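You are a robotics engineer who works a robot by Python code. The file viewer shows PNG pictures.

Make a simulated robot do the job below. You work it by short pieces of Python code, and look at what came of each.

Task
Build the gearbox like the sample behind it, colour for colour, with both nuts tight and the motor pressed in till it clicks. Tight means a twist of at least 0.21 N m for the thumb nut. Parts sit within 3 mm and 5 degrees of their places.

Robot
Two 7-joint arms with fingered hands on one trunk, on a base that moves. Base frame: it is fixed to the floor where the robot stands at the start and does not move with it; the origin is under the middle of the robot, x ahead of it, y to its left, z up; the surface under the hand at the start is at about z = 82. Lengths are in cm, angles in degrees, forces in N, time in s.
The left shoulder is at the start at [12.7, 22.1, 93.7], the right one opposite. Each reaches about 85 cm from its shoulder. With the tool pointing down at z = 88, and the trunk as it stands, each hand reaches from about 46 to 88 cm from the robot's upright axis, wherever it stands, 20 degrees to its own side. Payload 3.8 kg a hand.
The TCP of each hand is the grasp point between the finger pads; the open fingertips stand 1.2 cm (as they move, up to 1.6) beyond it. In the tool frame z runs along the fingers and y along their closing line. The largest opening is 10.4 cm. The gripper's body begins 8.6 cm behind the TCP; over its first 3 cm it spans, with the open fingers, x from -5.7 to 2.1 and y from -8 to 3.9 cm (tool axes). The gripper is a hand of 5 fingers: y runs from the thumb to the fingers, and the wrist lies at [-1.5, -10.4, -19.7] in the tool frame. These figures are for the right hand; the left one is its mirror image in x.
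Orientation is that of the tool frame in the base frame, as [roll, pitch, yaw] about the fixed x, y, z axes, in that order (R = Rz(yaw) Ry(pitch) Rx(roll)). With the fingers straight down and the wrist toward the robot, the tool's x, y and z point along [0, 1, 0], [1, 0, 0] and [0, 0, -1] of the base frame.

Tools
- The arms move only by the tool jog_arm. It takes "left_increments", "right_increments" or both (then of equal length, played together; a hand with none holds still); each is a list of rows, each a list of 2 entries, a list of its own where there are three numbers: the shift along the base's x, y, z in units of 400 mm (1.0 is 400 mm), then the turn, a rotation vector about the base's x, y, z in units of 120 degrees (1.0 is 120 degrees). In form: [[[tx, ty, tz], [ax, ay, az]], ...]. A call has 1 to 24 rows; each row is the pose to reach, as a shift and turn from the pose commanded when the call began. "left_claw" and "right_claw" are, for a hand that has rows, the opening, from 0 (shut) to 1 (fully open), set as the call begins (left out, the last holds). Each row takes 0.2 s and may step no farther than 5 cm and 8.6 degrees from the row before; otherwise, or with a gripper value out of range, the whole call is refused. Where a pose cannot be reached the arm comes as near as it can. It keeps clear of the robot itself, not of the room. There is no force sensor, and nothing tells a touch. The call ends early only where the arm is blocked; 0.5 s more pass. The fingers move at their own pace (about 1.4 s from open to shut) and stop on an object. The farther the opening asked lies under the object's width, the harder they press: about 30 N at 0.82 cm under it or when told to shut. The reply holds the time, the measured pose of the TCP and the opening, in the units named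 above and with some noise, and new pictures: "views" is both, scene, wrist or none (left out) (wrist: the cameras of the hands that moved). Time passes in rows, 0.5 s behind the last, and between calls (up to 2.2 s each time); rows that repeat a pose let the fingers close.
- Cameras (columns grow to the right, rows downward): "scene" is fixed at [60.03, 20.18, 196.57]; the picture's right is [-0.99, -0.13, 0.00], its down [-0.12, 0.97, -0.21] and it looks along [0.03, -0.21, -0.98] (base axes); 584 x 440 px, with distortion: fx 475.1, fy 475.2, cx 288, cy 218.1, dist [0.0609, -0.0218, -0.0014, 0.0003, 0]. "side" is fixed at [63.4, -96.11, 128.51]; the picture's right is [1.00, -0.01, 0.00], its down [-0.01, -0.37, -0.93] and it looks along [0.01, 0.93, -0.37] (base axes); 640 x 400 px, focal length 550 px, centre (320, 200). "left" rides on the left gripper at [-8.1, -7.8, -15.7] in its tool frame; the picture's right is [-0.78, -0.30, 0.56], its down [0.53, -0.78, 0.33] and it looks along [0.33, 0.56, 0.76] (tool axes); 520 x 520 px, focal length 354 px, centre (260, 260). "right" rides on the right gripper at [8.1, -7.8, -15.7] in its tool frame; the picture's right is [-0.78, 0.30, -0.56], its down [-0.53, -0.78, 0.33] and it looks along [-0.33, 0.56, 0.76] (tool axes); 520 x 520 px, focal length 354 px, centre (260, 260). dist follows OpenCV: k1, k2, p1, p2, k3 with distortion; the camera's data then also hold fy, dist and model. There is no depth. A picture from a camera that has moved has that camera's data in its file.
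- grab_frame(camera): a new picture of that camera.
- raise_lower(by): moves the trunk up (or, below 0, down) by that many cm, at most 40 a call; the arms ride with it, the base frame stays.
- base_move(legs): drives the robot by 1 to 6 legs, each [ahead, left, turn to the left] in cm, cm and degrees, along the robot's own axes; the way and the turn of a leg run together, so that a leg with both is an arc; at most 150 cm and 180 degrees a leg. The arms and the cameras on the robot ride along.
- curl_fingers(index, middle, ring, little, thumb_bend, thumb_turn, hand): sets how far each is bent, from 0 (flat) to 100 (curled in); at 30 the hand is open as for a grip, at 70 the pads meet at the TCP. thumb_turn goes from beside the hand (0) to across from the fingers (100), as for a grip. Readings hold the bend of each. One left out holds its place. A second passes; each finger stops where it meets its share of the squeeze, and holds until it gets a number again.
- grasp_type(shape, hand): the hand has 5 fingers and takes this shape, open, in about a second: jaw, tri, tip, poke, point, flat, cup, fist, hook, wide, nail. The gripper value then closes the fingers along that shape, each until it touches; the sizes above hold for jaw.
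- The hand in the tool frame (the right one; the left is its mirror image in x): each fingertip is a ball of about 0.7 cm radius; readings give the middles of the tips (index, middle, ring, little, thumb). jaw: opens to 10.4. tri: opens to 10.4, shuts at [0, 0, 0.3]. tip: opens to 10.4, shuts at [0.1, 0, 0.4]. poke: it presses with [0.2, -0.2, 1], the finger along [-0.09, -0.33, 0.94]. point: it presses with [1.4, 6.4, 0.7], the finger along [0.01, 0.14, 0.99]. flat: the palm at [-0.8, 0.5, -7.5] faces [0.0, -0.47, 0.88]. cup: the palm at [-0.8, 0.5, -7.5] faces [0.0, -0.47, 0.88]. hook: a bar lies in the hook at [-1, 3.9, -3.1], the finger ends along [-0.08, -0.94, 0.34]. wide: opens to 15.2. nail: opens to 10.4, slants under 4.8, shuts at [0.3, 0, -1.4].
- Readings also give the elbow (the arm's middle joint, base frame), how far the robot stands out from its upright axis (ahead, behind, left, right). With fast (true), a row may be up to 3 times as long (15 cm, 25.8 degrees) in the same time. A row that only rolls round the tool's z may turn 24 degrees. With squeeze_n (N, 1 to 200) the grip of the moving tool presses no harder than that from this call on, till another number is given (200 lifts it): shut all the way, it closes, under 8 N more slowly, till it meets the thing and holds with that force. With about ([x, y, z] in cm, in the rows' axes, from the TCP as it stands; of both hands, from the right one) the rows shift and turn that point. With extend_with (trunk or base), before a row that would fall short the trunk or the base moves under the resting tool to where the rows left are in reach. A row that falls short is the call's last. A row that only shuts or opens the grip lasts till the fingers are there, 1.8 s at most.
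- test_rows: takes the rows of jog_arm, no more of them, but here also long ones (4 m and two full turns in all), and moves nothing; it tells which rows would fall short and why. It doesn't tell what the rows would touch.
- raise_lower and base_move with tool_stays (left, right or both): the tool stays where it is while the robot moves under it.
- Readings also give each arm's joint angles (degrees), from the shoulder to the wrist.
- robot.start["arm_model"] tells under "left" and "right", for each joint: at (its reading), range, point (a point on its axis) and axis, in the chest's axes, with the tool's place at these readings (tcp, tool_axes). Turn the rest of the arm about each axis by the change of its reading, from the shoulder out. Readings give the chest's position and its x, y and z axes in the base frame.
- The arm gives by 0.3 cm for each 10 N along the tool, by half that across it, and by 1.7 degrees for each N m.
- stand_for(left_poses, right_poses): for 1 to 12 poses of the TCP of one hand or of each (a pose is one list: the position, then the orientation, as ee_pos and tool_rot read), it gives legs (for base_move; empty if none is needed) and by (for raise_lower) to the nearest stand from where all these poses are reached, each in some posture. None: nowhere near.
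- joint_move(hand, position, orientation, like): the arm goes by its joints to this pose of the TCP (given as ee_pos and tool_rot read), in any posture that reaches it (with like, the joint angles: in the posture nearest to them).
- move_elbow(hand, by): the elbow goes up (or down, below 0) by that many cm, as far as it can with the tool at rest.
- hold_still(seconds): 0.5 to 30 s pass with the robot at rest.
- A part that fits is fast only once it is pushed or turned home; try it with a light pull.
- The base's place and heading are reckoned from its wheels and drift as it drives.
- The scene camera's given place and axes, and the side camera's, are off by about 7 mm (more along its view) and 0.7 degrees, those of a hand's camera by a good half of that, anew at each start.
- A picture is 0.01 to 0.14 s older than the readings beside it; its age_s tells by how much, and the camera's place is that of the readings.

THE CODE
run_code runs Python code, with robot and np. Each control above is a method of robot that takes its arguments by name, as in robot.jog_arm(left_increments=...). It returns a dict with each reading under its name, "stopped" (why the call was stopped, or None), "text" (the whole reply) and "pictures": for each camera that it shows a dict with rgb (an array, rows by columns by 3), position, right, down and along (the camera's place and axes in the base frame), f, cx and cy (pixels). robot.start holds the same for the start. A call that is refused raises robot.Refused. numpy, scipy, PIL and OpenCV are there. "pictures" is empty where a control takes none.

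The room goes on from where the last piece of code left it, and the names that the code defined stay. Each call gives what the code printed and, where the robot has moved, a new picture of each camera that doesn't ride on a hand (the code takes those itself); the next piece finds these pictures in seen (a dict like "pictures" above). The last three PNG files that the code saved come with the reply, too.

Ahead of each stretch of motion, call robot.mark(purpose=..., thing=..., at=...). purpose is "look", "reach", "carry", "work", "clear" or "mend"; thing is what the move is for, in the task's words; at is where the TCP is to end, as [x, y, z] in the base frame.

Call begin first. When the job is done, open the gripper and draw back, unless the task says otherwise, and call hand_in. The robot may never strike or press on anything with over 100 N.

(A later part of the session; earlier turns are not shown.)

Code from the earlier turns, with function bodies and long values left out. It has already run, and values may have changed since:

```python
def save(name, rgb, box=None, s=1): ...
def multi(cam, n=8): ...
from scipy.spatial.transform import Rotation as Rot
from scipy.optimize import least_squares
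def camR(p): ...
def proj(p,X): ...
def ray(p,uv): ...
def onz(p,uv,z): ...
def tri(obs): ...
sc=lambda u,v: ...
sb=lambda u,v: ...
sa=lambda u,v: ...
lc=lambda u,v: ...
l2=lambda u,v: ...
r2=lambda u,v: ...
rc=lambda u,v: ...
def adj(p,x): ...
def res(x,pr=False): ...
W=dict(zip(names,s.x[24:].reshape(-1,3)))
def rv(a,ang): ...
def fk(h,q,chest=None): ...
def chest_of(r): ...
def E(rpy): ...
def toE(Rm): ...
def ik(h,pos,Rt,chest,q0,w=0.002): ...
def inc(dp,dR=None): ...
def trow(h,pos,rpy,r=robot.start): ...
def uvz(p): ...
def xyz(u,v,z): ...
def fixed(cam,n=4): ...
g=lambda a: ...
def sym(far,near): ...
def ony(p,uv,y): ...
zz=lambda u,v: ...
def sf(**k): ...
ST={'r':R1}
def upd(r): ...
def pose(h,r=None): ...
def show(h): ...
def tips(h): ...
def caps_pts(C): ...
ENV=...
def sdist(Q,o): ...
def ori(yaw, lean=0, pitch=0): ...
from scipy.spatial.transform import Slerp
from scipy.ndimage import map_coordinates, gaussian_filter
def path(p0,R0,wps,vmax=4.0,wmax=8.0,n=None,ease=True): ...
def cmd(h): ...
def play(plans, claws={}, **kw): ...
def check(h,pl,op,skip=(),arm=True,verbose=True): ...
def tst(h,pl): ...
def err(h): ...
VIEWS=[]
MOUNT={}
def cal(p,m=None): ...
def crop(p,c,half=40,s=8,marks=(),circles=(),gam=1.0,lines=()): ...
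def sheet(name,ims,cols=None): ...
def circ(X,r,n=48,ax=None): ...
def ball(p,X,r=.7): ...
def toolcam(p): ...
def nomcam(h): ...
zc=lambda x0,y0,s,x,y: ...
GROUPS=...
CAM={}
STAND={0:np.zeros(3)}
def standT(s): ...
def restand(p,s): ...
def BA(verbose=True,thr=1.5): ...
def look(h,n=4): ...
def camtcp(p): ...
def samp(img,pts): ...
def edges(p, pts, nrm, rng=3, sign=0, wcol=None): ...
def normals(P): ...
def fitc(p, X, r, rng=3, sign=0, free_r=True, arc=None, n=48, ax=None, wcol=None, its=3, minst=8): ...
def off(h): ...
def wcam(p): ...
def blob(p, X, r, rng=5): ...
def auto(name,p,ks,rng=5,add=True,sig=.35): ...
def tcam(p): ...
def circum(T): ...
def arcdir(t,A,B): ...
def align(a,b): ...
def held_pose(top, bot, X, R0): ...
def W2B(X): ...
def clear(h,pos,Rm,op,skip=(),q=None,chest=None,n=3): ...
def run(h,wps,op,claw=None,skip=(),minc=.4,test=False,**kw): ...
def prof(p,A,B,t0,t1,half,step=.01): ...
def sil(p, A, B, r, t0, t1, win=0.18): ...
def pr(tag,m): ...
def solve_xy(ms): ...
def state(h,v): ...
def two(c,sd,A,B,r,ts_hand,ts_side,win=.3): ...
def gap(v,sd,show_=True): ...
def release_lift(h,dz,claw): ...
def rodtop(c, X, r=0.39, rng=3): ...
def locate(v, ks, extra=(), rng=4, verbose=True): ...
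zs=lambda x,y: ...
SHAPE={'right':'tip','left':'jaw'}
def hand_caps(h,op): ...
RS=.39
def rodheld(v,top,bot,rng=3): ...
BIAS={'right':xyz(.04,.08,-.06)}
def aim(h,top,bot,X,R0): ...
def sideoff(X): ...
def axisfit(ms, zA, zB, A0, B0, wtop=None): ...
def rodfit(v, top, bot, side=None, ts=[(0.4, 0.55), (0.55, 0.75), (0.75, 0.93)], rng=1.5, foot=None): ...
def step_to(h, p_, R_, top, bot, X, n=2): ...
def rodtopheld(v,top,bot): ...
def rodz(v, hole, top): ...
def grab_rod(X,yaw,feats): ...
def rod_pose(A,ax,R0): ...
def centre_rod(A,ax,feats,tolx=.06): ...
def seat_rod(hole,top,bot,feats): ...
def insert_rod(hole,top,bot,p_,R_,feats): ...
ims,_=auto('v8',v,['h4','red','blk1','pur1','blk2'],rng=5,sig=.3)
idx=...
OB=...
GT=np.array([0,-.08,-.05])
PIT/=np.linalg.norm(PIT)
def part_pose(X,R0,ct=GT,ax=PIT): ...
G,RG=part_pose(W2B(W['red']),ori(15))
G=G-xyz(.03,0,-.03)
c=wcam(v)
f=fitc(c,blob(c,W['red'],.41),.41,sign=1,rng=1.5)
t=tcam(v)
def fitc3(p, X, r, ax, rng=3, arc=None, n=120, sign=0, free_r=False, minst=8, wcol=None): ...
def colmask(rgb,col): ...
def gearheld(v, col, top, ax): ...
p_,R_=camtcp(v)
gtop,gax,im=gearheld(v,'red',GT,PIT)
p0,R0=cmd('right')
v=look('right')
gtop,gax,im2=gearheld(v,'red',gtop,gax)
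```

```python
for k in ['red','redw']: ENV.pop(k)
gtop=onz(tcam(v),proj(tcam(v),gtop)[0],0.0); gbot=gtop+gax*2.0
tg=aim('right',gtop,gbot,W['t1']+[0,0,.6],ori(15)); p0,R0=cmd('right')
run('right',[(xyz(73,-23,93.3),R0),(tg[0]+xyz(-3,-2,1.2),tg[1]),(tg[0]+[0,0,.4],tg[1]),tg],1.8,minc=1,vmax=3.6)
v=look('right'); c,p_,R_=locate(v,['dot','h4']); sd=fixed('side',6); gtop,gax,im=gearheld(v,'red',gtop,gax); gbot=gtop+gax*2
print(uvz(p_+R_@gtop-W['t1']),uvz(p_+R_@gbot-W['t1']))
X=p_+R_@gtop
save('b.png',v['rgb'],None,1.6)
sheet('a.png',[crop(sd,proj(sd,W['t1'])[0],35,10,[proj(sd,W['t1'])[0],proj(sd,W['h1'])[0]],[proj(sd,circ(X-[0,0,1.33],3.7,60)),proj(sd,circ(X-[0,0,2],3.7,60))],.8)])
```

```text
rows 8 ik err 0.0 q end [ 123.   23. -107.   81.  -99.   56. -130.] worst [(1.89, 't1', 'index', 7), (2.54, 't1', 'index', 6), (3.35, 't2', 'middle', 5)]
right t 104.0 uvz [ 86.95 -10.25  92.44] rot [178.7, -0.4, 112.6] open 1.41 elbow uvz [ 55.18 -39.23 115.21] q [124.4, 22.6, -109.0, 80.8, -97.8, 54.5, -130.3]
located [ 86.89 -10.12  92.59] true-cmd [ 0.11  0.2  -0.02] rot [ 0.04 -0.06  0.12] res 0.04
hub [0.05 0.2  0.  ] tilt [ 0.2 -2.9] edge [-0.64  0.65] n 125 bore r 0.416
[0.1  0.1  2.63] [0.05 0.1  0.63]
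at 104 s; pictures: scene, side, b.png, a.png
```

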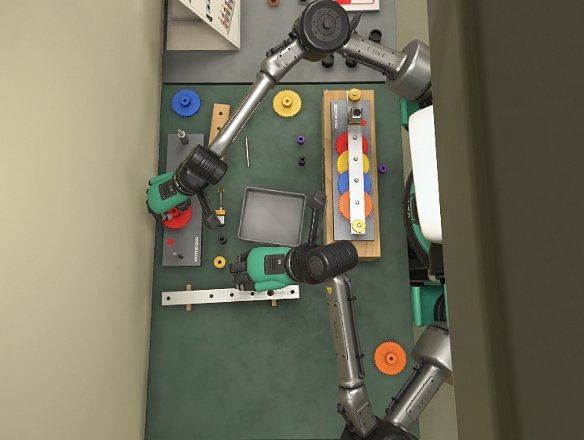

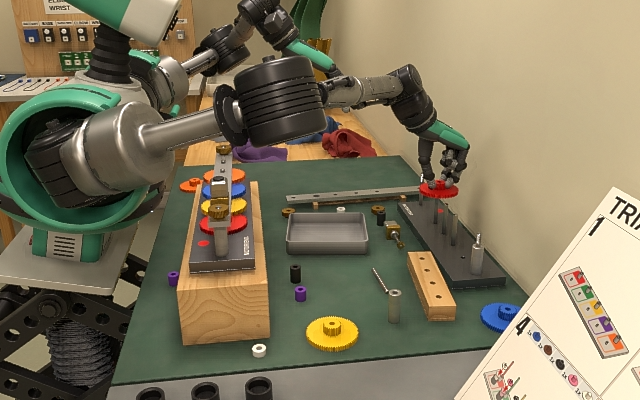

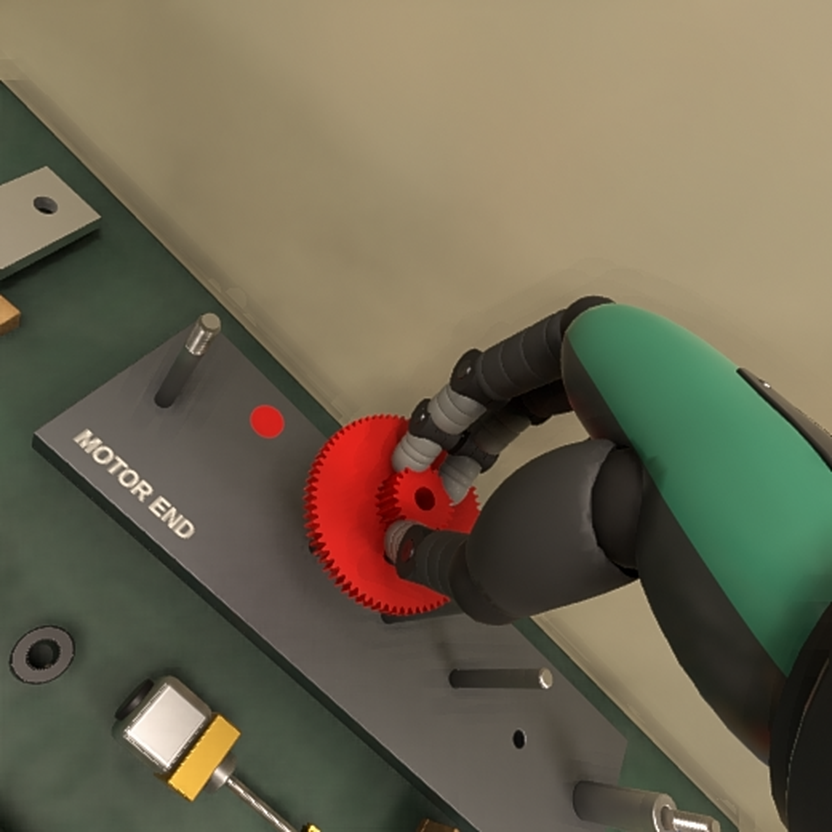

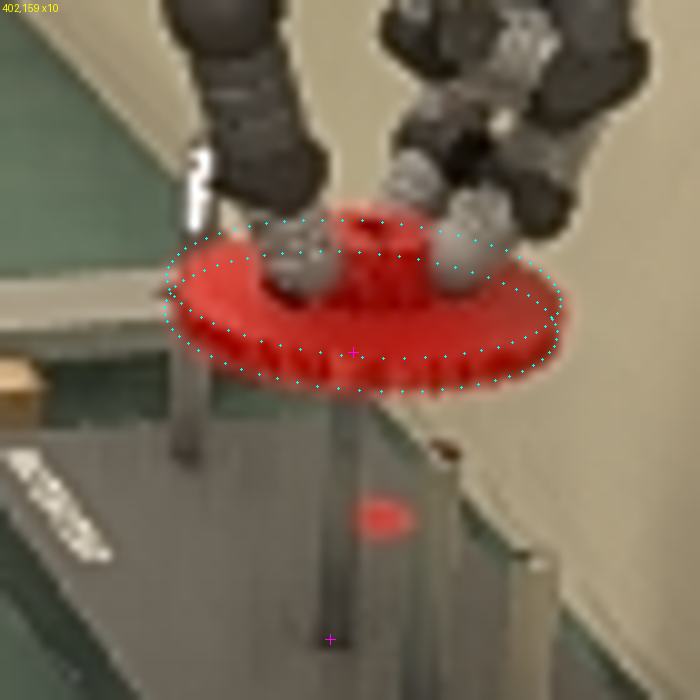

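```python
def locate2(v,ks,verbose=True):
    c=wcam(v); ex=[]
    for k in ks:
        if k[0]=='t' or k.startswith('stud'):
            f=rodtop(c,W[k],rng=3)
            if f['rms']<.25 and np.linalg.norm(f['X']-W[k])<.3: ex.append((W[k],f['uv']))
            elif verbose: print('skip',k,round(f['rms'],2),uvz(f['X']-W[k]))
    return locate(v,[k for k in ks if not(k[0]=='t' or k.startswith('stud'))],extra=ex,verbose=verbose)
def thread(h,T,meas,top,bot,p_,R_,feats,tol=.09,depth=.45):
    # meas(v,top,bot)->top,bot,im ; T: the tip of the shaft
    ims=[]
    for it in range(3):
        tg=step_to(h,p_,R_,top,bot,T+[0,0,.22]); play({h:path(*cmd(h),[tg],n=2)})
        v=look(h); c,p_,R_=locate2(v,feats); top,bot,im=meas(v,top,bot); B=p_+R_@bot; print('foot',uvz(B-T)); ims=[im]
        d=(T-B)*[1,1,0]
        if np.linalg.norm(d)<tol: break
    else: sheet('a.png',ims); return top,bot,False
    p0,R0=cmd(h); h0=(B-T)[2]; e0=(p_-p0)[2]
    play({h:[(p0+d*.5+[0,0,-z],R0) for z in np.linspace(.09,h0+depth,6)]})
    v=look(h); c,p_,R_=locate2(v,feats); t2,b2,im=meas(v,top,bot); print('foot',uvz(p_+R_@b2-T)); ims.append(im); sheet('a.png',ims)
    ST['last']=(p_,R_)
    return t2,b2,(p_-cmd(h)[0])[2]-min(e0,0)<.2 and np.linalg.norm(t2-top)<.15
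def gmeas(col):
    def m(v,top,bot):
        t,a,im=gearheld(v,col,top,(bot-top)/2); return t,t+a*2,im
    return m
FE=['dot','h4','studA','t3']
gtop,gbot,ok=thread('right',W['t1'],gmeas('red'),gtop,gbot,p_,R_,FE); print(ok)
```

```text
skip studA 0.42 [0.05 0.05 0.  ]
located [ 86.83 -10.35  92.1 ] true-cmd [ 0.15  0.07 -0.08] rot [0.18 0.1  0.05] res 0.17
hub [0.03 0.21 0.  ] tilt [ 0.23 -3.48] edge [-0.61  0.68] n 127 bore r 0.417
foot [ 0.03 -0.15  0.16]
skip studA 0.27 [0.11 0.13 0.  ]
located [ 86.69 -10.19  92.16] true-cmd [ 0.07  0.08 -0.09] rot [ 0.17 -0.03  0.05] res 0.25
hub [0.03 0.21 0.  ] tilt [ 0.1  -3.31] edge [-0.63  0.64] n 128 bore r 0.418
foot [-0.07  0.01  0.21]
located [ 86.67 -10.18  91.97] true-cmd [0.01 0.1  0.38] rot [ 0.33 -0.38  0.18] res 0.43
hub [-0.01  0.23  0.  ] tilt [ 1.23 -2.52] edge [-0.46  0.65] n 124 bore r 0.42
foot [-0.03  0.04  0.03]
False
at 107 s; pictures: scene, side, a.png
```

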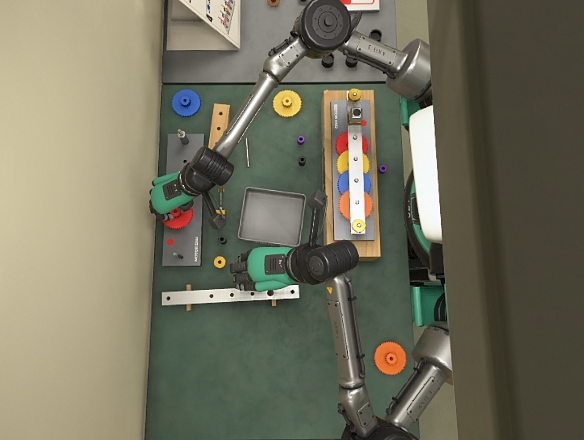

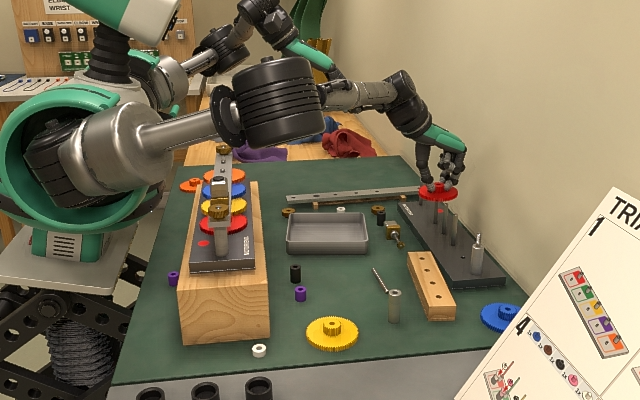

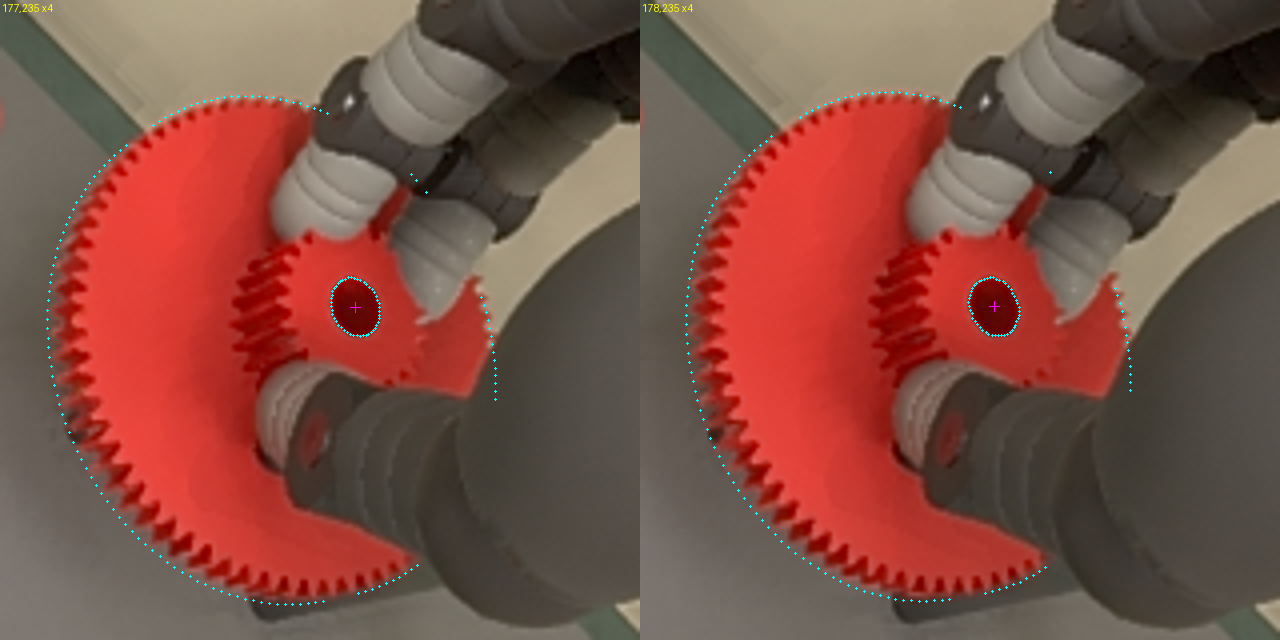

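```python
v=VIEWS[-1]; p_,R_=v['true']; sd=fixed('side',8)
def gearside(sd,col,X,ax):
    # X: middle of the wheel; gives the sideways offset and the tilt seen by the side camera
    Mk=np.clip(colmask(sd['rgb'],col),-1,1); n=np.cross([0,0,-1],X-sd['position']); n/=np.linalg.norm(n); e=np.cross([0,0,1],n)
    def outline(x):
        a=np.array([0,0,-1.])+n*x[2]+e*x[3]; a/=np.linalg.norm(a); Y=X+n*x[0]+[0,0,x[1]]
        t_=np.linspace(0,2*np.pi,120,endpoint=False); b1=np.cross(a,e); b1/=np.linalg.norm(b1); b2=np.cross(a,b1); ring=3.66*(np.outer(np.cos(t_),b1)+np.outer(np.sin(t_),b2))
        Pa,Pb=proj(sd,Y-a*.33+ring),proj(sd,Y+a*.33+ring); N=normals(Pa); near=((Pb-Pa)*N).sum(1)>0; return np.where(near[:,None],Pb,Pa),N
    P,N=outline([0,0,0,0]); s=np.arange(-3,3.01,.1); L=P[:,None]+s[None,:,None]*N[:,None]
    I=map_coordinates(Mk,[L[...,1],L[...,0]],order=1,mode='nearest'); ok=(I[:,:4].min(1)>.3)&(I[:,-4:].max(1)<-.3)
    d=np.array([s[np.nonzero(I[i]>0)[0].max()] if ok[i] else 0 for i in range(len(P))]); Ept=P+d[:,None]*N
    s_=least_squares(lambda x:np.r_[((Ept-outline(x)[0])*N).sum(1)[ok]-x[4],x[3]*3],np.zeros(5),loss='soft_l1',f_scale=.3)
    print('side: offset %.3f dz %.3f tilt %.1f / %.1f edge %.2f n %d'%(s_.x[0],s_.x[1],np.degrees(s_.x[2]),np.degrees(s_.x[3]),s_.x[4],ok.sum()),'n',uvz(n)[:2])
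    return s_.x,n,Ept[ok]
gax=(gbot-gtop)/2; X=p_+R_@(gtop+gax*1.67); print('wheel middle vs shaft',uvz(X-W['t1']),'axis',uvz(R_@gax))
x,n,pts_=gearside(sd,'red',X,R_@gax)
ms=[sil(sd,W['t1'],W['h1'],RS,a,b,.25) for a,b in [(.3,.5),(.5,.7),(.7,.92)]]
for m in ms: pr('shaft',m)
t=tcam(v)
sheet('a.png',[crop(sd,proj(sd,W['t1'])[0]+[0,5],30,11,[],[pts_]+[m['pts'] for m in ms],.8),crop(t,(215,335),33,10,[],[proj(t,circ(gtop+gax*1.33,3.7,180,gax)),proj(t,circ(gtop+gax*2,3.7,180,gax))],.6)])
```

```text
wheel middle vs shaft [-0.04  0.03  0.36] axis [ 0.02  0.02 -1.  ]
side: offset 0.052 dz 0.012 tilt 2.3 / 2.4 edge 0.56 n 96 n [ 0.93 -0.36]
shaft d -0.026 r 0.302 n [ 0.93 -0.36] st [25. 40.]
shaft d 0.005 r 0.363 n [ 0.93 -0.36] st [29. 47.]
shaft d 0.055 r 0.348 n [ 0.93 -0.36] st [35. 23.]
at 107 s; pictures: a.png
```

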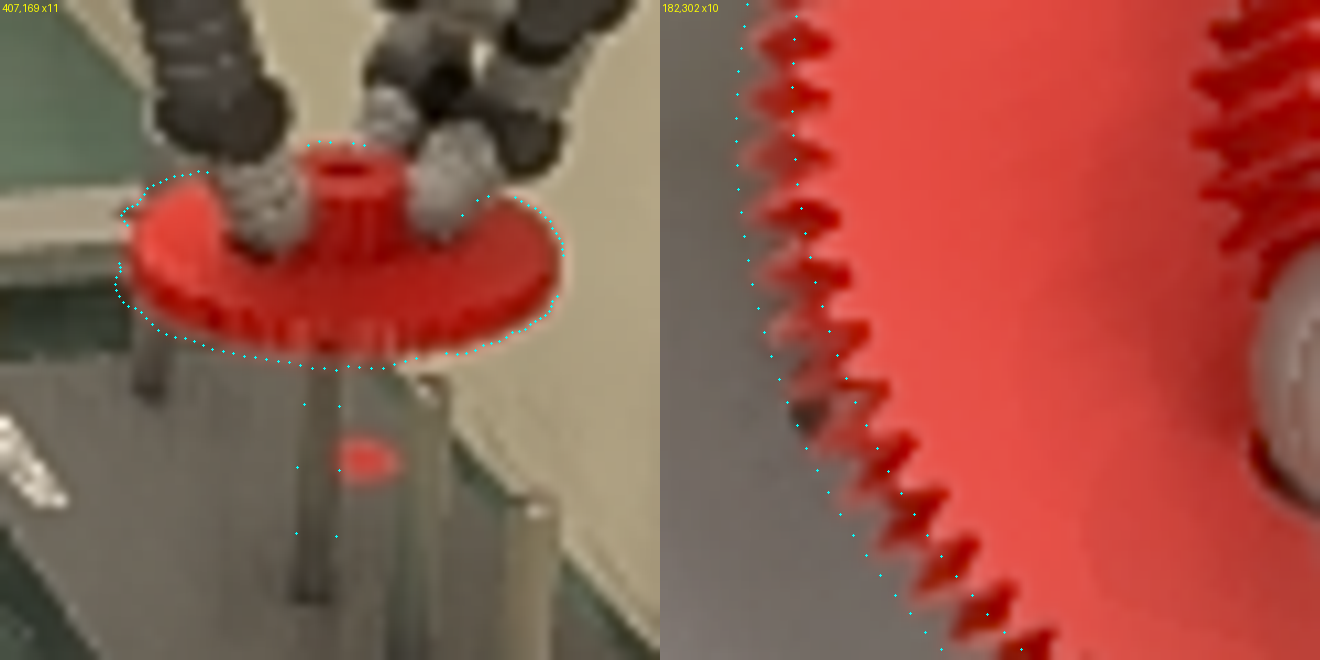

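```python
def wiggle(h,rad=.17,dz0=0,dz1=0,n=8,a0=60):
    p0,R0=cmd(h); rows=[]
    for i in range(n+1):
        a=np.radians(a0+360*i/n); rows.append((p0+xyz(rad*np.cos(a),rad*np.sin(a),dz0+(dz1-dz0)*i/n),R0))
    rows.append((p0+[0,0,dz1],R0)); play({h:rows})
robot.mark(purpose='work',thing='red gear',at=(W['h1']+[0,0,2.4]).tolist())
wiggle('right',.18,.28,.15)
v=look('right'); c,p_,R_=locate2(v,FE); gtop,gbot,im=gmeas('red')(v,gtop,gbot); print('foot',uvz(p_+R_@gbot-W['t1']))
```

```text
skip studA 0.26 [-0. -0.  0.]
located [ 86.78 -10.25  91.7 ] true-cmd [ 0.12  0.02 -0.04] rot [ 0.25 -0.1   0.12] res 0.17
hub [-0.02  0.17  0.  ] tilt [ 1.57 -2.68] edge [-0.58  0.73] n 126 bore r 0.42
foot [ 0.01 -0.05 -0.25]
at 109 s; pictures: scene, side
```

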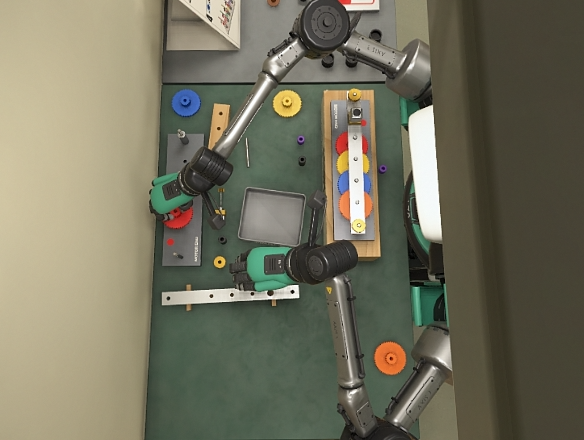

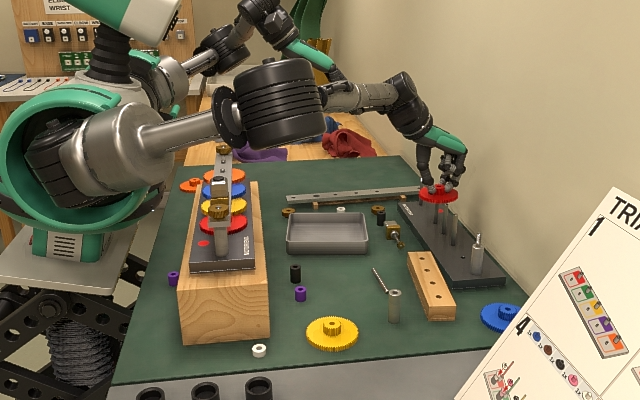

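```python
robot.mark(purpose='carry',thing='red gear',at=(W['h1']+[0,0,2.5]).tolist())
def slide(h,T,top,bot,p_,R_,zfoot,feats,meas,mid=2.0):
    B=p_+R_@bot; tg=step_to(h,p_,R_,top,bot,np.r_[T[:2],B[2]]); p0=tg[0]; R0=tg[1]; tot=B[2]-zfoot; d1=min(mid,tot)
    play({h:[(p0+[0,0,-d1*k],R0) for k in [.1,.28,.55,.8,1]]})
    v=look(h); c,p_,R_=locate2(v,feats); top,bot,im=meas(v,top,bot); print('foot',uvz(p_+R_@bot-T))
    if (p_-cmd(h)[0])[2]>.2: sheet('a.png',[im]); return False
    if tot>d1+.01:
        play({h:path(*cmd(h),[(p0+[0,0,-tot],R0)],vmax=1.1)})
        v=look(h); c,p_,R_=locate2(v,feats); top,bot,im=meas(v,top,bot); print('foot over plate',uvz(p_+R_@bot-T*[1,1,0])-[0,0,83.86])
    sheet('a.png',[im]); ST['last']=(p_,R_); ST['held']=(top,bot)
    return (p_-cmd(h)[0])[2]<.2
ok=slide('right',W['t1'],gtop,gbot,p_,R_,83.86+.55,FE,gmeas('red')); print(ok)
```

```text
skip studA 0.39 [ 0.13 -0.04  0.  ]
skip t3 0.61 [ 0.17 -0.19  0.  ]
located [ 86.74 -10.06  89.7 ] true-cmd [ 0.07  0.11 -0.05] rot [-0.   -0.08  0.07] res 0.05
hub [ 0.14 -0.27  0.  ] tilt [1.41 4.46] edge [-3.14  3.23] n 72 bore r 0.436
foot [-0.27  0.17 -2.26]
skip studA 0.36 [-0.15 -0.06  0.  ]
skip t3 0.68 [-0.3   0.23  0.  ]
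located [ 86.73 -10.12  86.27] true-cmd [ 0.06  0.05 -0.17] rot [ 0.01 -0.03  0.06] res 0.06
hub [-0.   0.2 -0. ] tilt [ 1.38 -1.58] edge [-0.99  1.08] n 125 bore r 0.404
foot over plate [-0.01  0.04  0.42]
True
at 112 s; pictures: scene, side, a.png
```

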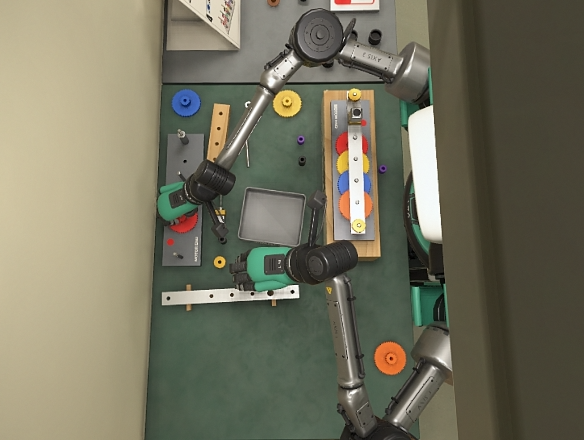

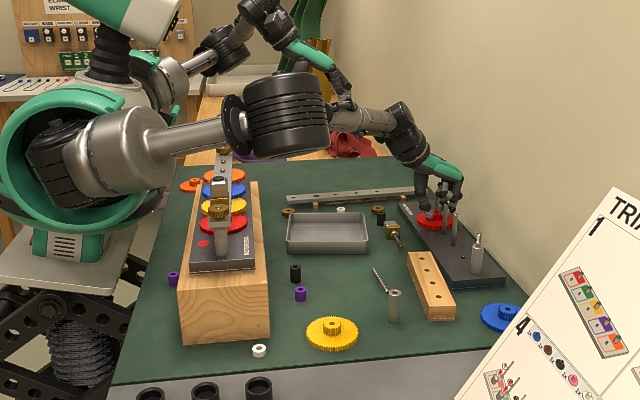

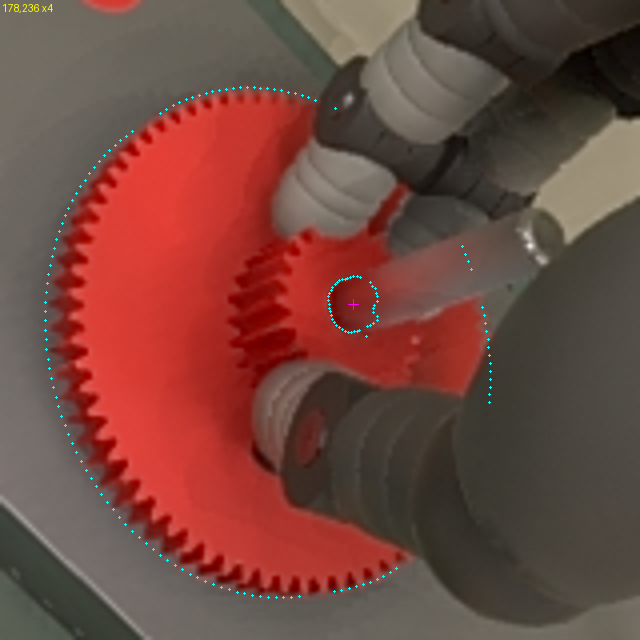

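```python
p0,R0=cmd('right')
robot.mark(purpose='clear',thing='red gear',at=(p0+[0,0,6]).tolist())
play({'right':[(p0,R0)]},{'right':.34}); tips('right')
v=look('right'); sd=fixed('side',4)
q=uvz(W['h1']); ENV['g1']=(q[0],q[1],3.7,80,84.55); ENV['p1']=(q[0],q[1],1.3,80,85.87)
sheet('a.png',[crop(v,(260,320),80,4,[],[],.7),crop(sd,proj(sd,W['h1'])[0]+[0,-10],35,9,[],[proj(sd,circ(W['h1'],3.7,40))],.8)])
chs=chest_of(ST['r'])
def follow(h,q,p0,R0,p1,R1_,n=6):
    S_=Slerp([0,1],Rot.from_matrix([R0,R1_]))
    for t_ in np.linspace(0,1,n+1)[1:]: q,e=ik(h,p0+(p1-p0)*t_,S_(t_).as_matrix(),chs,q)
    return q,e
for k in ['pur1','blk1','yel']: q=uvz(W[k]); ENV[k]=(q[0],q[1],.85 if k!='yel' else 1.3,80,q[2])
SHAPE['left']='tri'
for h,yaws in [('right',[30,45,60,-75,-90,-105]),('left',[-45,-60,-75,-90,-105,-120,60,75,90])]:
    for yaw in yaws:
        out=[]
        for lean in [-25,-12,0,12,25]:
            p=W['pur1']-[0,0,.35]; Rm=ori(yaw,lean); q,e=follow(h,np.array(ST['r'][h+'_joint angles']),*cmd(h),p,Rm,4)
            cl=clear(h,p,Rm,3,['pur1','table'],q,chs,1)[0]; out.append((lean,round(e,1),cl[0],cl[1][:6]+'/'+cl[2][:3]))
        print(h,yaw,out,np.round(q))
```

```text
[[0.77, 2.47, 0.45], [-0.87, 2.51, 0.36], [-2.55, -0.6, -5.68], [-3.74, -0.82, -6.33], [-0.02, -2.6, 0.39]] [56.0, 56.0, 96.0, 97.0, 56.0, 100.0]
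right 30 [(-25, np.float64(6.6), -5.27, 'smotor/wri'), (-12, np.float64(4.7), -2.51, 'snutA/wri'), (0, np.float64(2.4), -2.91, 'smotor/cam'), (12, np.float64(0.0), -2.28, 'smotor/cam'), (25, np.float64(0.6), 0.77, 'snutA/cam')] [ 156.  112. -147.  137.  -87.   59. -172.]
right 45 [(-25, np.float64(6.3), -3.97, 'sbridg/wri'), (-12, np.float64(3.3), -1.97, 'sbridg/cam'), (0, np.float64(0.9), -2.42, 'smotor/cam'), (12, np.float64(3.4), -0.5, 'snutA/cam'), (25, np.float64(5.6), 1.91, 'snutA/cam')] [ 155.   97. -147.  137.  -81.   54. -172.]
right 60 [(-25, np.float64(6.1), -3.97, 'snutA/wri'), (-12, np.float64(5.1), -2.49, 'snutA/cam'), (0, np.float64(6.1), -2.11, 'snutA/cam'), (12, np.float64(8.2), -0.11, 'snutA/cam'), (25, np.float64(9.2), -5.31, 'cups/elb')] [  28.   47.   -1.  131.  -90.  100. -172.]
right -75 [(-25, np.float64(0.0), 0.84, 'blk1/thu'), (-12, np.float64(0.0), 0.95, 'blk1/thu'), (0, np.float64(0.0), -0.1, 'block/lit'), (12, np.float64(1.1), -2.23, 'sgears/lit'), (25, np.float64(4.2), -4.9, 'sbridg/wri')] [ 128.   45. -126.  144. -118.  103.    2.]
right -90 [(-25, np.float64(0.0), 1.2, 'blk1/thu'), (-12, np.float64(0.0), 1.1, 'blk1/thu'), (0, np.float64(0.0), -0.28, 'block/lit'), (12, np.float64(0.0), -1.71, 'block/lit'), (25, np.float64(1.3), -3.71, 'sbridg/wri')] [ 120.   46. -118.  144. -112.  113.   15.]
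right -105 [(-25, np.float64(0.0), 1.82, 'blk1/thu'), (-12, np.float64(0.0), 1.22, 'block/lit'), (0, np.float64(0.0), -0.16, 'block/lit'), (12, np.float64(0.0), -1.54, 'block/lit'), (25, np.float64(0.0), -3.01, 'block/lit')] [ 119.   43. -116.  140. -101.  115.   28.]
left -45 [(-25, np.float64(0.0), 1.36, 'blk1/rin'), (-12, np.float64(0.0), -1.94, 'smotor/cam'), (0, np.float64(0.0), -3.1, 'smotor/cam'), (12, np.float64(0.0), -2.56, 'smotor/cam'), (25, np.float64(0.0), -4.86, 'smotor/wri')] [ 111.  -15. -101.   99.   52.  -86.   67.]
left -60 [(-25, np.float64(0.0), 1.13, 'blk1/thu'), (-12, np.float64(0.0), 0.36, 'smotor/cam'), (0, np.float64(0.0), -1.83, 'smotor/cam'), (12, np.float64(0.0), -2.17, 'sbridg/cam'), (25, np.float64(0.0), -3.54, 'sbridg/wri')] [ 110.   -9. -100.  106.   48.  -76.   56.]
left -75 [(-25, np.float64(0.0), 0.94, 'blk1/thu'), (-12, np.float64(0.0), 1.09, 'blk1/thu'), (0, np.float64(0.0), -1.21, 'sbridg/cam'), (12, np.float64(0.0), -2.65, 'sbridg/cam'), (25, np.float64(0.0), -2.48, 'sbridg/wri')] [ 108.   -2. -100.  109.   47.  -66.   42.]
left -90 [(-25, np.float64(0.0), 1.1, 'blk1/thu'), (-12, np.float64(0.0), 1.04, 'blk1/thu'), (0, np.float64(0.0), -0.77, 'sbridg/cam'), (12, np.float64(0.0), -3.19, 'sbridg/cam'), (25, np.float64(0.0), -3.16, 'sbridg/cam')] [106.   3. -99. 111.  51. -55.  24.]
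left -105 [(-25, np.float64(0.0), 1.61, 'blk1/thu'), (-12, np.float64(0.0), 1.37, 'blk1/thu'), (0, np.float64(0.0), 1.16, 'blk1/thu'), (12, np.float64(0.0), -1.91, 'sbridg/cam'), (25, np.float64(0.0), -4.19, 'sgears/cam')] [103.   7. -97. 109.  62. -46.  -0.]
left -120 [(-25, np.float64(0.0), 0.63, 'sbridg/elb'), (-12, np.float64(0.0), 1.96, 'blk1/thu'), (0, np.float64(0.0), 1.65, 'blk1/thu'), (12, np.float64(0.0), -0.39, 'sgears/cam'), (25, np.float64(0.0), -3.35, 'sgears/cam')] [ 97.  10. -92. 105.  78. -46. -31.]
left 60 [(-25, np.float64(2.0), -5.38, 'sbridg/wri'), (-12, np.float64(2.8), -2.95, 'snutA/wri'), (0, np.float64(4.1), 0.3, 'block/lit'), (12, np.float64(5.8), 1.01, 'blk1/mid'), (25, np.float64(8.1), 1.25, 'blk1/mid')] [ 110.  -23. -100.   67.   97. -115.  140.]
left 75 [(-25, np.float64(6.6), -3.9, 'sbridg/wri'), (-12, np.float64(4.9), -1.48, 'block/lit'), (0, np.float64(5.2), -0.1, 'block/lit'), (12, np.float64(6.3), 0.49, 'blk1/mid'), (25, np.float64(7.9), 0.63, 'blk1/mid')] [ 109.  -23. -100.   62.  106. -115.  152.]
left 90 [(-25, np.float64(11.4), -3.13, 'splate/lit'), (-12, np.float64(8.7), -1.71, 'block/lit'), (0, np.float64(6.8), -0.28, 'block/lit'), (12, np.float64(6.3), 0.44, 'blk1/mid'), (25, np.float64(7.2), 0.46, 'blk1/mid')] [ 107.  -23.  -99.   58.  113. -115.  165.]
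at 114 s; pictures: scene, side, a.png
```

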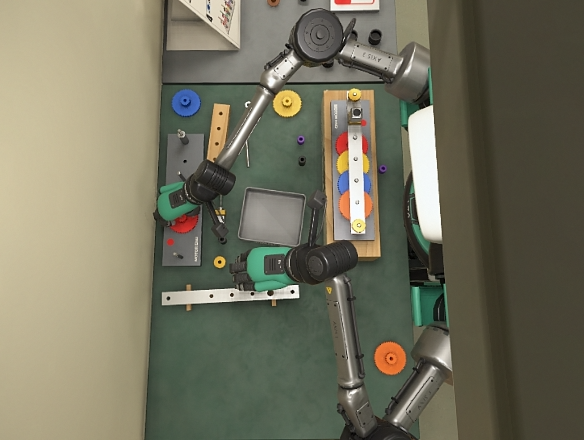

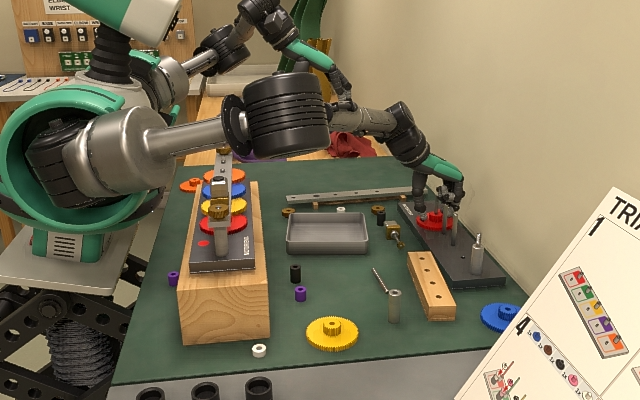

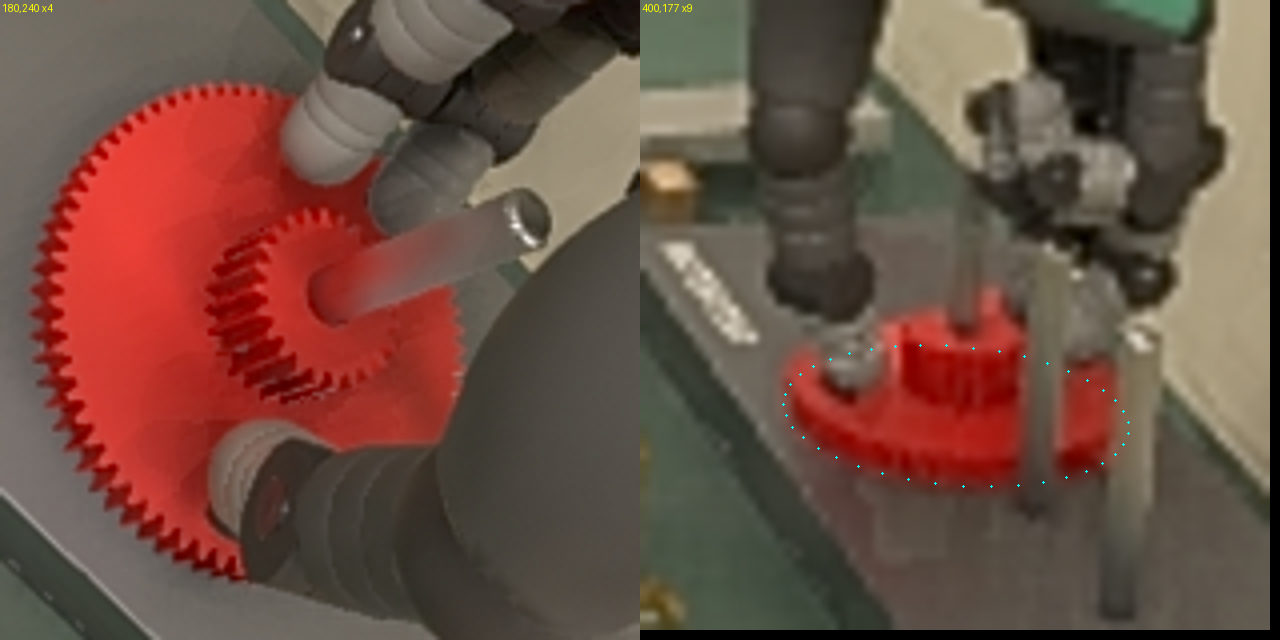

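```python
SHAPE['left']='jaw'
p0,R0=cmd('right')
PT=np.array([0,.03,-.75]); PAX=np.array([0,-.04,1.]); PAX/=np.linalg.norm(PAX)
G,RG=part_pose(W2B(W['post1']),ori(15),PT,PAX); G=G-xyz(0,0,-.03)
robot.mark(purpose='reach',thing='post',at=G.tolist())
run('right',[(p0+[0,0,3],R0),(p0+[0,0,5.8],R0),(p0+xyz(-3,-2.5,7),R0),(G+xyz(1.5,4,4.5),RG),(G+[0,0,2.6],RG)],3.5,skip=['g1','p1'],minc=.25,vmax=3.6)
v=look('right'); c=wcam(v); p_,R_=camtcp(v); f=fitc(c,blob(c,W['post1'],.44),.44,sign=1,rng=1.5); t=tcam(v)
e=onz(t,f['uv'],PT[2]+2.6)-(PT+PAX*2.6); print('off',e,uvz(f['X']-W['post1']))
sheet('a.png',[crop(c,f['uv'],50,5,[f['uv']],[f['pts']],.7)])
```

```text
rows 11 ik err 0.0 q end [ 136.   88. -119.  125. -104.   55. -153.] worst [(1.23, 't1', 'index', 0), (1.57, 'post1', 'thumb', 10), (1.87, 'post1', 'thumb', 9)]
right t 116.6 uvz [ 71.17 -38.12  88.26] rot [177.7, 0.1, 112.6] open 3.49 elbow uvz [ 32.73 -60.29 106.59] q [135.5, 87.9, -118.4, 125.3, -104.5, 55.7, -152.7]
off [ 0.02 -0.04  0.  ] [ 0.06 -0.04  0.  ]
at 117 s; pictures: scene, side, a.png
```

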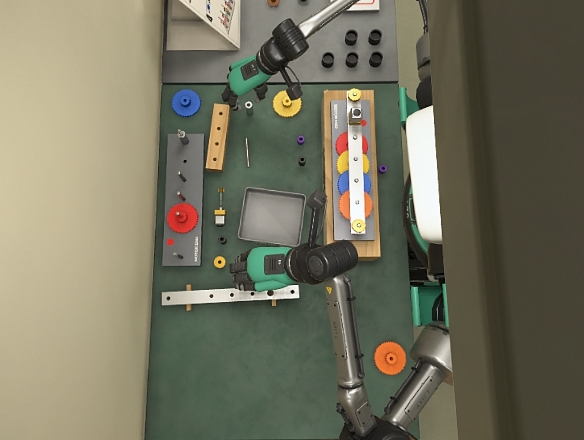

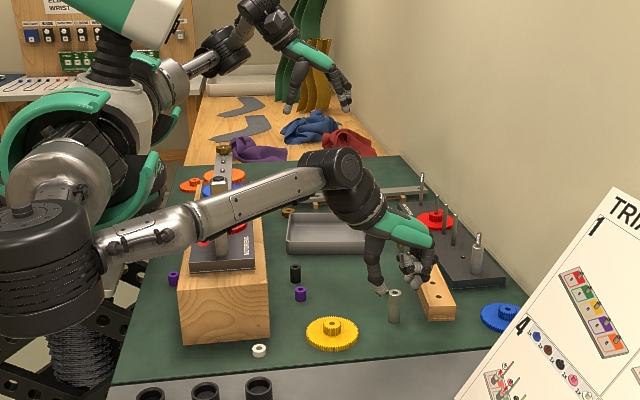

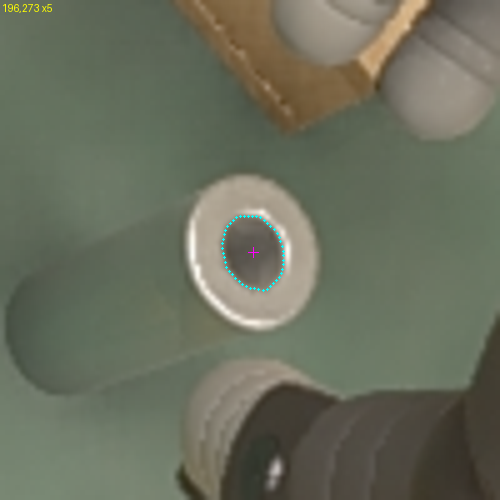

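```python
p0,R0=cmd('right')
play({'right':path(p0,R0,[(G,RG)],n=3)})
play({'right':[cmd('right')]},{'right':0.0},squeeze_n=12); tips('right')
def tubeheld(v,top,bot,R=.9,bore=.42,L=None):
    t=tcam(v); L=L or np.linalg.norm(bot-top); ax=(bot-top)/np.linalg.norm(bot-top)
    fo=fitc(t,blob(t,top,bore,4),bore,sign=1,rng=1.5,ax=ax,minst=3); top=fo['X']
    fb=fitc(t,top+ax*(L-.03),R,rng=3,free_r=False,arc=(arcdir(t,top,top+ax*L),62),ax=ax,minst=3); ax2=(fb['X']-top); ax2/=np.linalg.norm(ax2); bot=top+ax2*L
    print('top',top,'foot',bot,'tilt',np.degrees(ax2[:2]),'rms',round(fo['rms'],2),round(fb['rms'],2),fb['n'],'bore',round(fo['r'],3))
    return top,bot,crop(t,proj(t,(top+bot)/2)[0],45,6,[fo['uv']],[fo['pts'],fb['pts']],.65)
v=look('right'); top,bot,im=tubeheld(v,PT,PT+PAX*4.8); sheet('a.png',[im])
ENV.pop('post1'); ENV['lefthand']=(52,73,-8,11,103,130)
W['studA']=W['studA']; tg=aim('right',top,bot,W['studA']+[0,0,.7],ori(28)); p0,R0=cmd('right')
robot.mark(purpose='carry',thing='post',at=(W['studA']*[1,1,0]+[0,0,88]).tolist())
wps=[(p0+[0,0,3.5],R0),(xyz(78,-25,96),ori(18)),(tg[0]+xyz(-1,-4,1.2),tg[1]),(tg[0]+[0,0,.4],tg[1]),tg]
pl=path(p0,R0,wps,vmax=3.8); check('right',pl,1.2); t_=tst('right',pl)
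chs=chest_of(ST['r']); q=np.array(ST['r']['right_joint angles'])
for p,Rm in pl: q,e=ik('right',p,Rm,chs,q)
for dz in [0,-4,-8]: print(uvz(fk('right',q,chs)[2][3]),clear('right',tg[0]+[0,0,dz],tg[1],1.2,['studA'],ik('right',tg[0]+[0,0,dz],tg[1],chs,q)[0],chs))
```

```text
[[0.85, 1.08, 0.34], [-0.85, 0.88, 0.27], [-2.56, -0.66, -5.77], [-3.56, -0.81, -6.37], [0.05, -1.48, 0.2]] [67.0, 69.0, 97.0, 98.0, 65.0, 100.0]
top [ 0.08  0.21 -0.75] foot [ 0.06 -0.08  4.04] tilt [-0.26 -3.55] rms 0.12 0.05 17 bore 0.437
rows 14 ik err 0.0 q end [ 124.   11. -104.   69.  -90.   52. -144.] worst [(-2.76, 'lefthand', 'cam', 10), (-2.26, 'lefthand', 'cam', 9), (-1.81, 'lefthand', 'cam', 11)]
every row is in reach
[ 56.57 -33.38 115.08] [(-0.85, 'lefthand', 'cam'), (2.37, 'wall', 'middle'), (3.16, 'smotor', 'upper')]
[ 56.57 -33.38 115.08] [(-0.85, 'lefthand', 'cam'), (2.37, 'wall', 'middle'), (2.47, 'smotor', 'upper')]
[ 56.57 -33.38 115.08] [(-0.85, 'lefthand', 'cam'), (1.66, 'smotor', 'upper'), (2.37, 'wall', 'middle')]
at 119 s; pictures: scene, side, a.png
```

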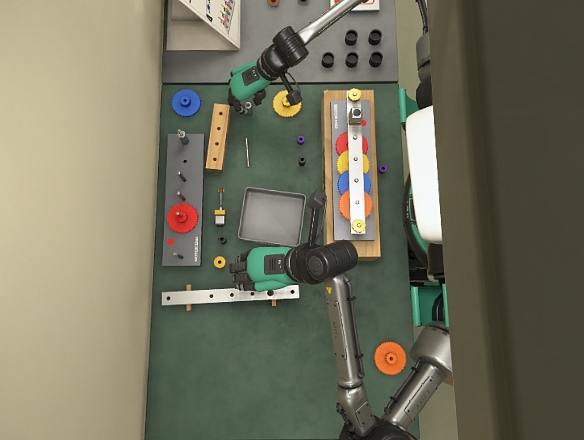

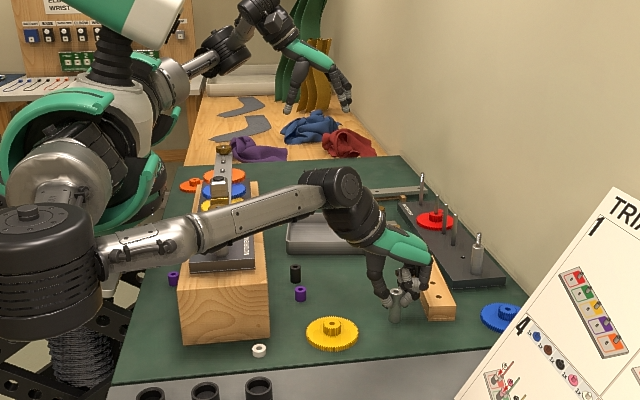

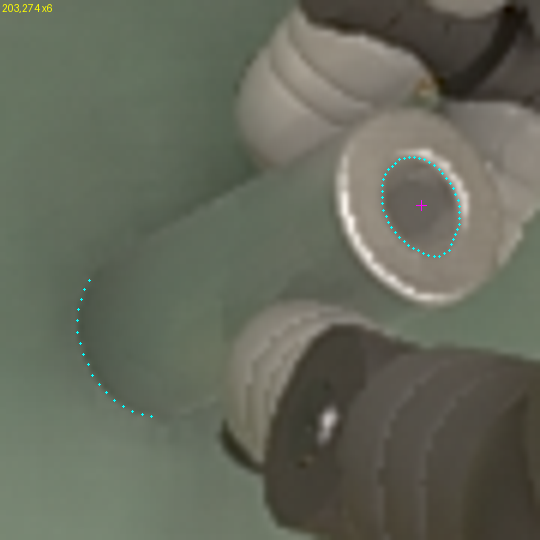

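```python
ENV.pop('lefthand')
for k,rad in [('wh1',.85),('nut1',1.4),('nut2',1.4),('blk2',.85)]: q=uvz(W[k]); ENV[k]=(q[0],q[1],rad,80,q[2])
r=upd(robot.grasp_type(shape='tri',hand='left')); SHAPE['left']='tri'
BIAS['left']=np.zeros(3)
ST_=np.array([0,0,.25])  # where the top of a white spacer sits in the tool
GL,RL=part_pose(W2B(W['wh1']),ori(-10),ST_,PIT)
plL=path(*cmd('left'),[(GL+[0,0,5],RL),(GL+[0,0,2.5],RL)],vmax=4)
cl=check('left',plL,[10,8,6,4,3.2])
if cl>.8:
    play({'right':pl,'left':plL},{'left':.31}); show('right'); show('left'); tips('left')
v=look('right'); FE=['dot','t1','t2','b5']; c,p_,R_=locate2(v,FE); top,bot,im=tubeheld(v,top,bot); print('foot',uvz(p_+R_@bot-W['studA']))
S=W['studA']
for a,b in [(.35,.6),(.65,.92)]: pr('stud',sil(c,S,S-[0,0,7],.39,a,b,.25))
vl=look('left'); save('b.png',vl['rgb'],None,1.8); save('c.png',v['rgb'],None,1.6)
```

```text
rows 6 ik err 0.0 q end [ 99.  57. -87. 129.  52. -74.  67.] worst [(2.05, 'wh1', 'thumb', 5), (3.68, 'bridge', 'middle', 4), (6.23, 'tray', 'index', 3)]
right t 123.2 uvz [87.02 -1.   95.49] rot [176.8, -0.2, 125.5] open 0.9 elbow uvz [ 56.62 -33.07 115.37] q [125.3, 10.0, -106.4, 68.6, -88.0, 51.6, -144.8]
left t 123.2 uvz [70.62  2.18 85.36] rot [178.3, 0.2, 87.6] open 3.31 elbow uvz [ 47.32  36.1  104.55] q [99.8, 56.4, -87.3, 129.0, 52.2, -73.6, 67.5]
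[[-0.99, 2.29, 0.42], [0.96, 2.37, 0.31], [2.51, -0.68, -5.54], [3.61, -0.75, -6.11], [-0.04, -2.42, 0.26]] [57.0, 58.0, 95.0, 96.0, 57.0, 100.0]
located [86.99 -0.92 95.52] true-cmd [ 0.15  0.01 -0.19] rot [-0.32  0.14  0.08] res 0.16
top [ 0.    0.25 -0.75] foot [ 0.1  -0.13  4.03] tilt [ 1.18 -4.62] rms 0.17 0.12 17 bore 0.417
foot [ 0.04 -0.09  0.57]
stud d -0.031 r 0.367 n [-0.22 -0.97] st [18. 12.]
stud d -0.022 r 0.376 n [-0.22 -0.97] st [17. 16.]
at 123 s; pictures: scene, side, b.png, c.png
```

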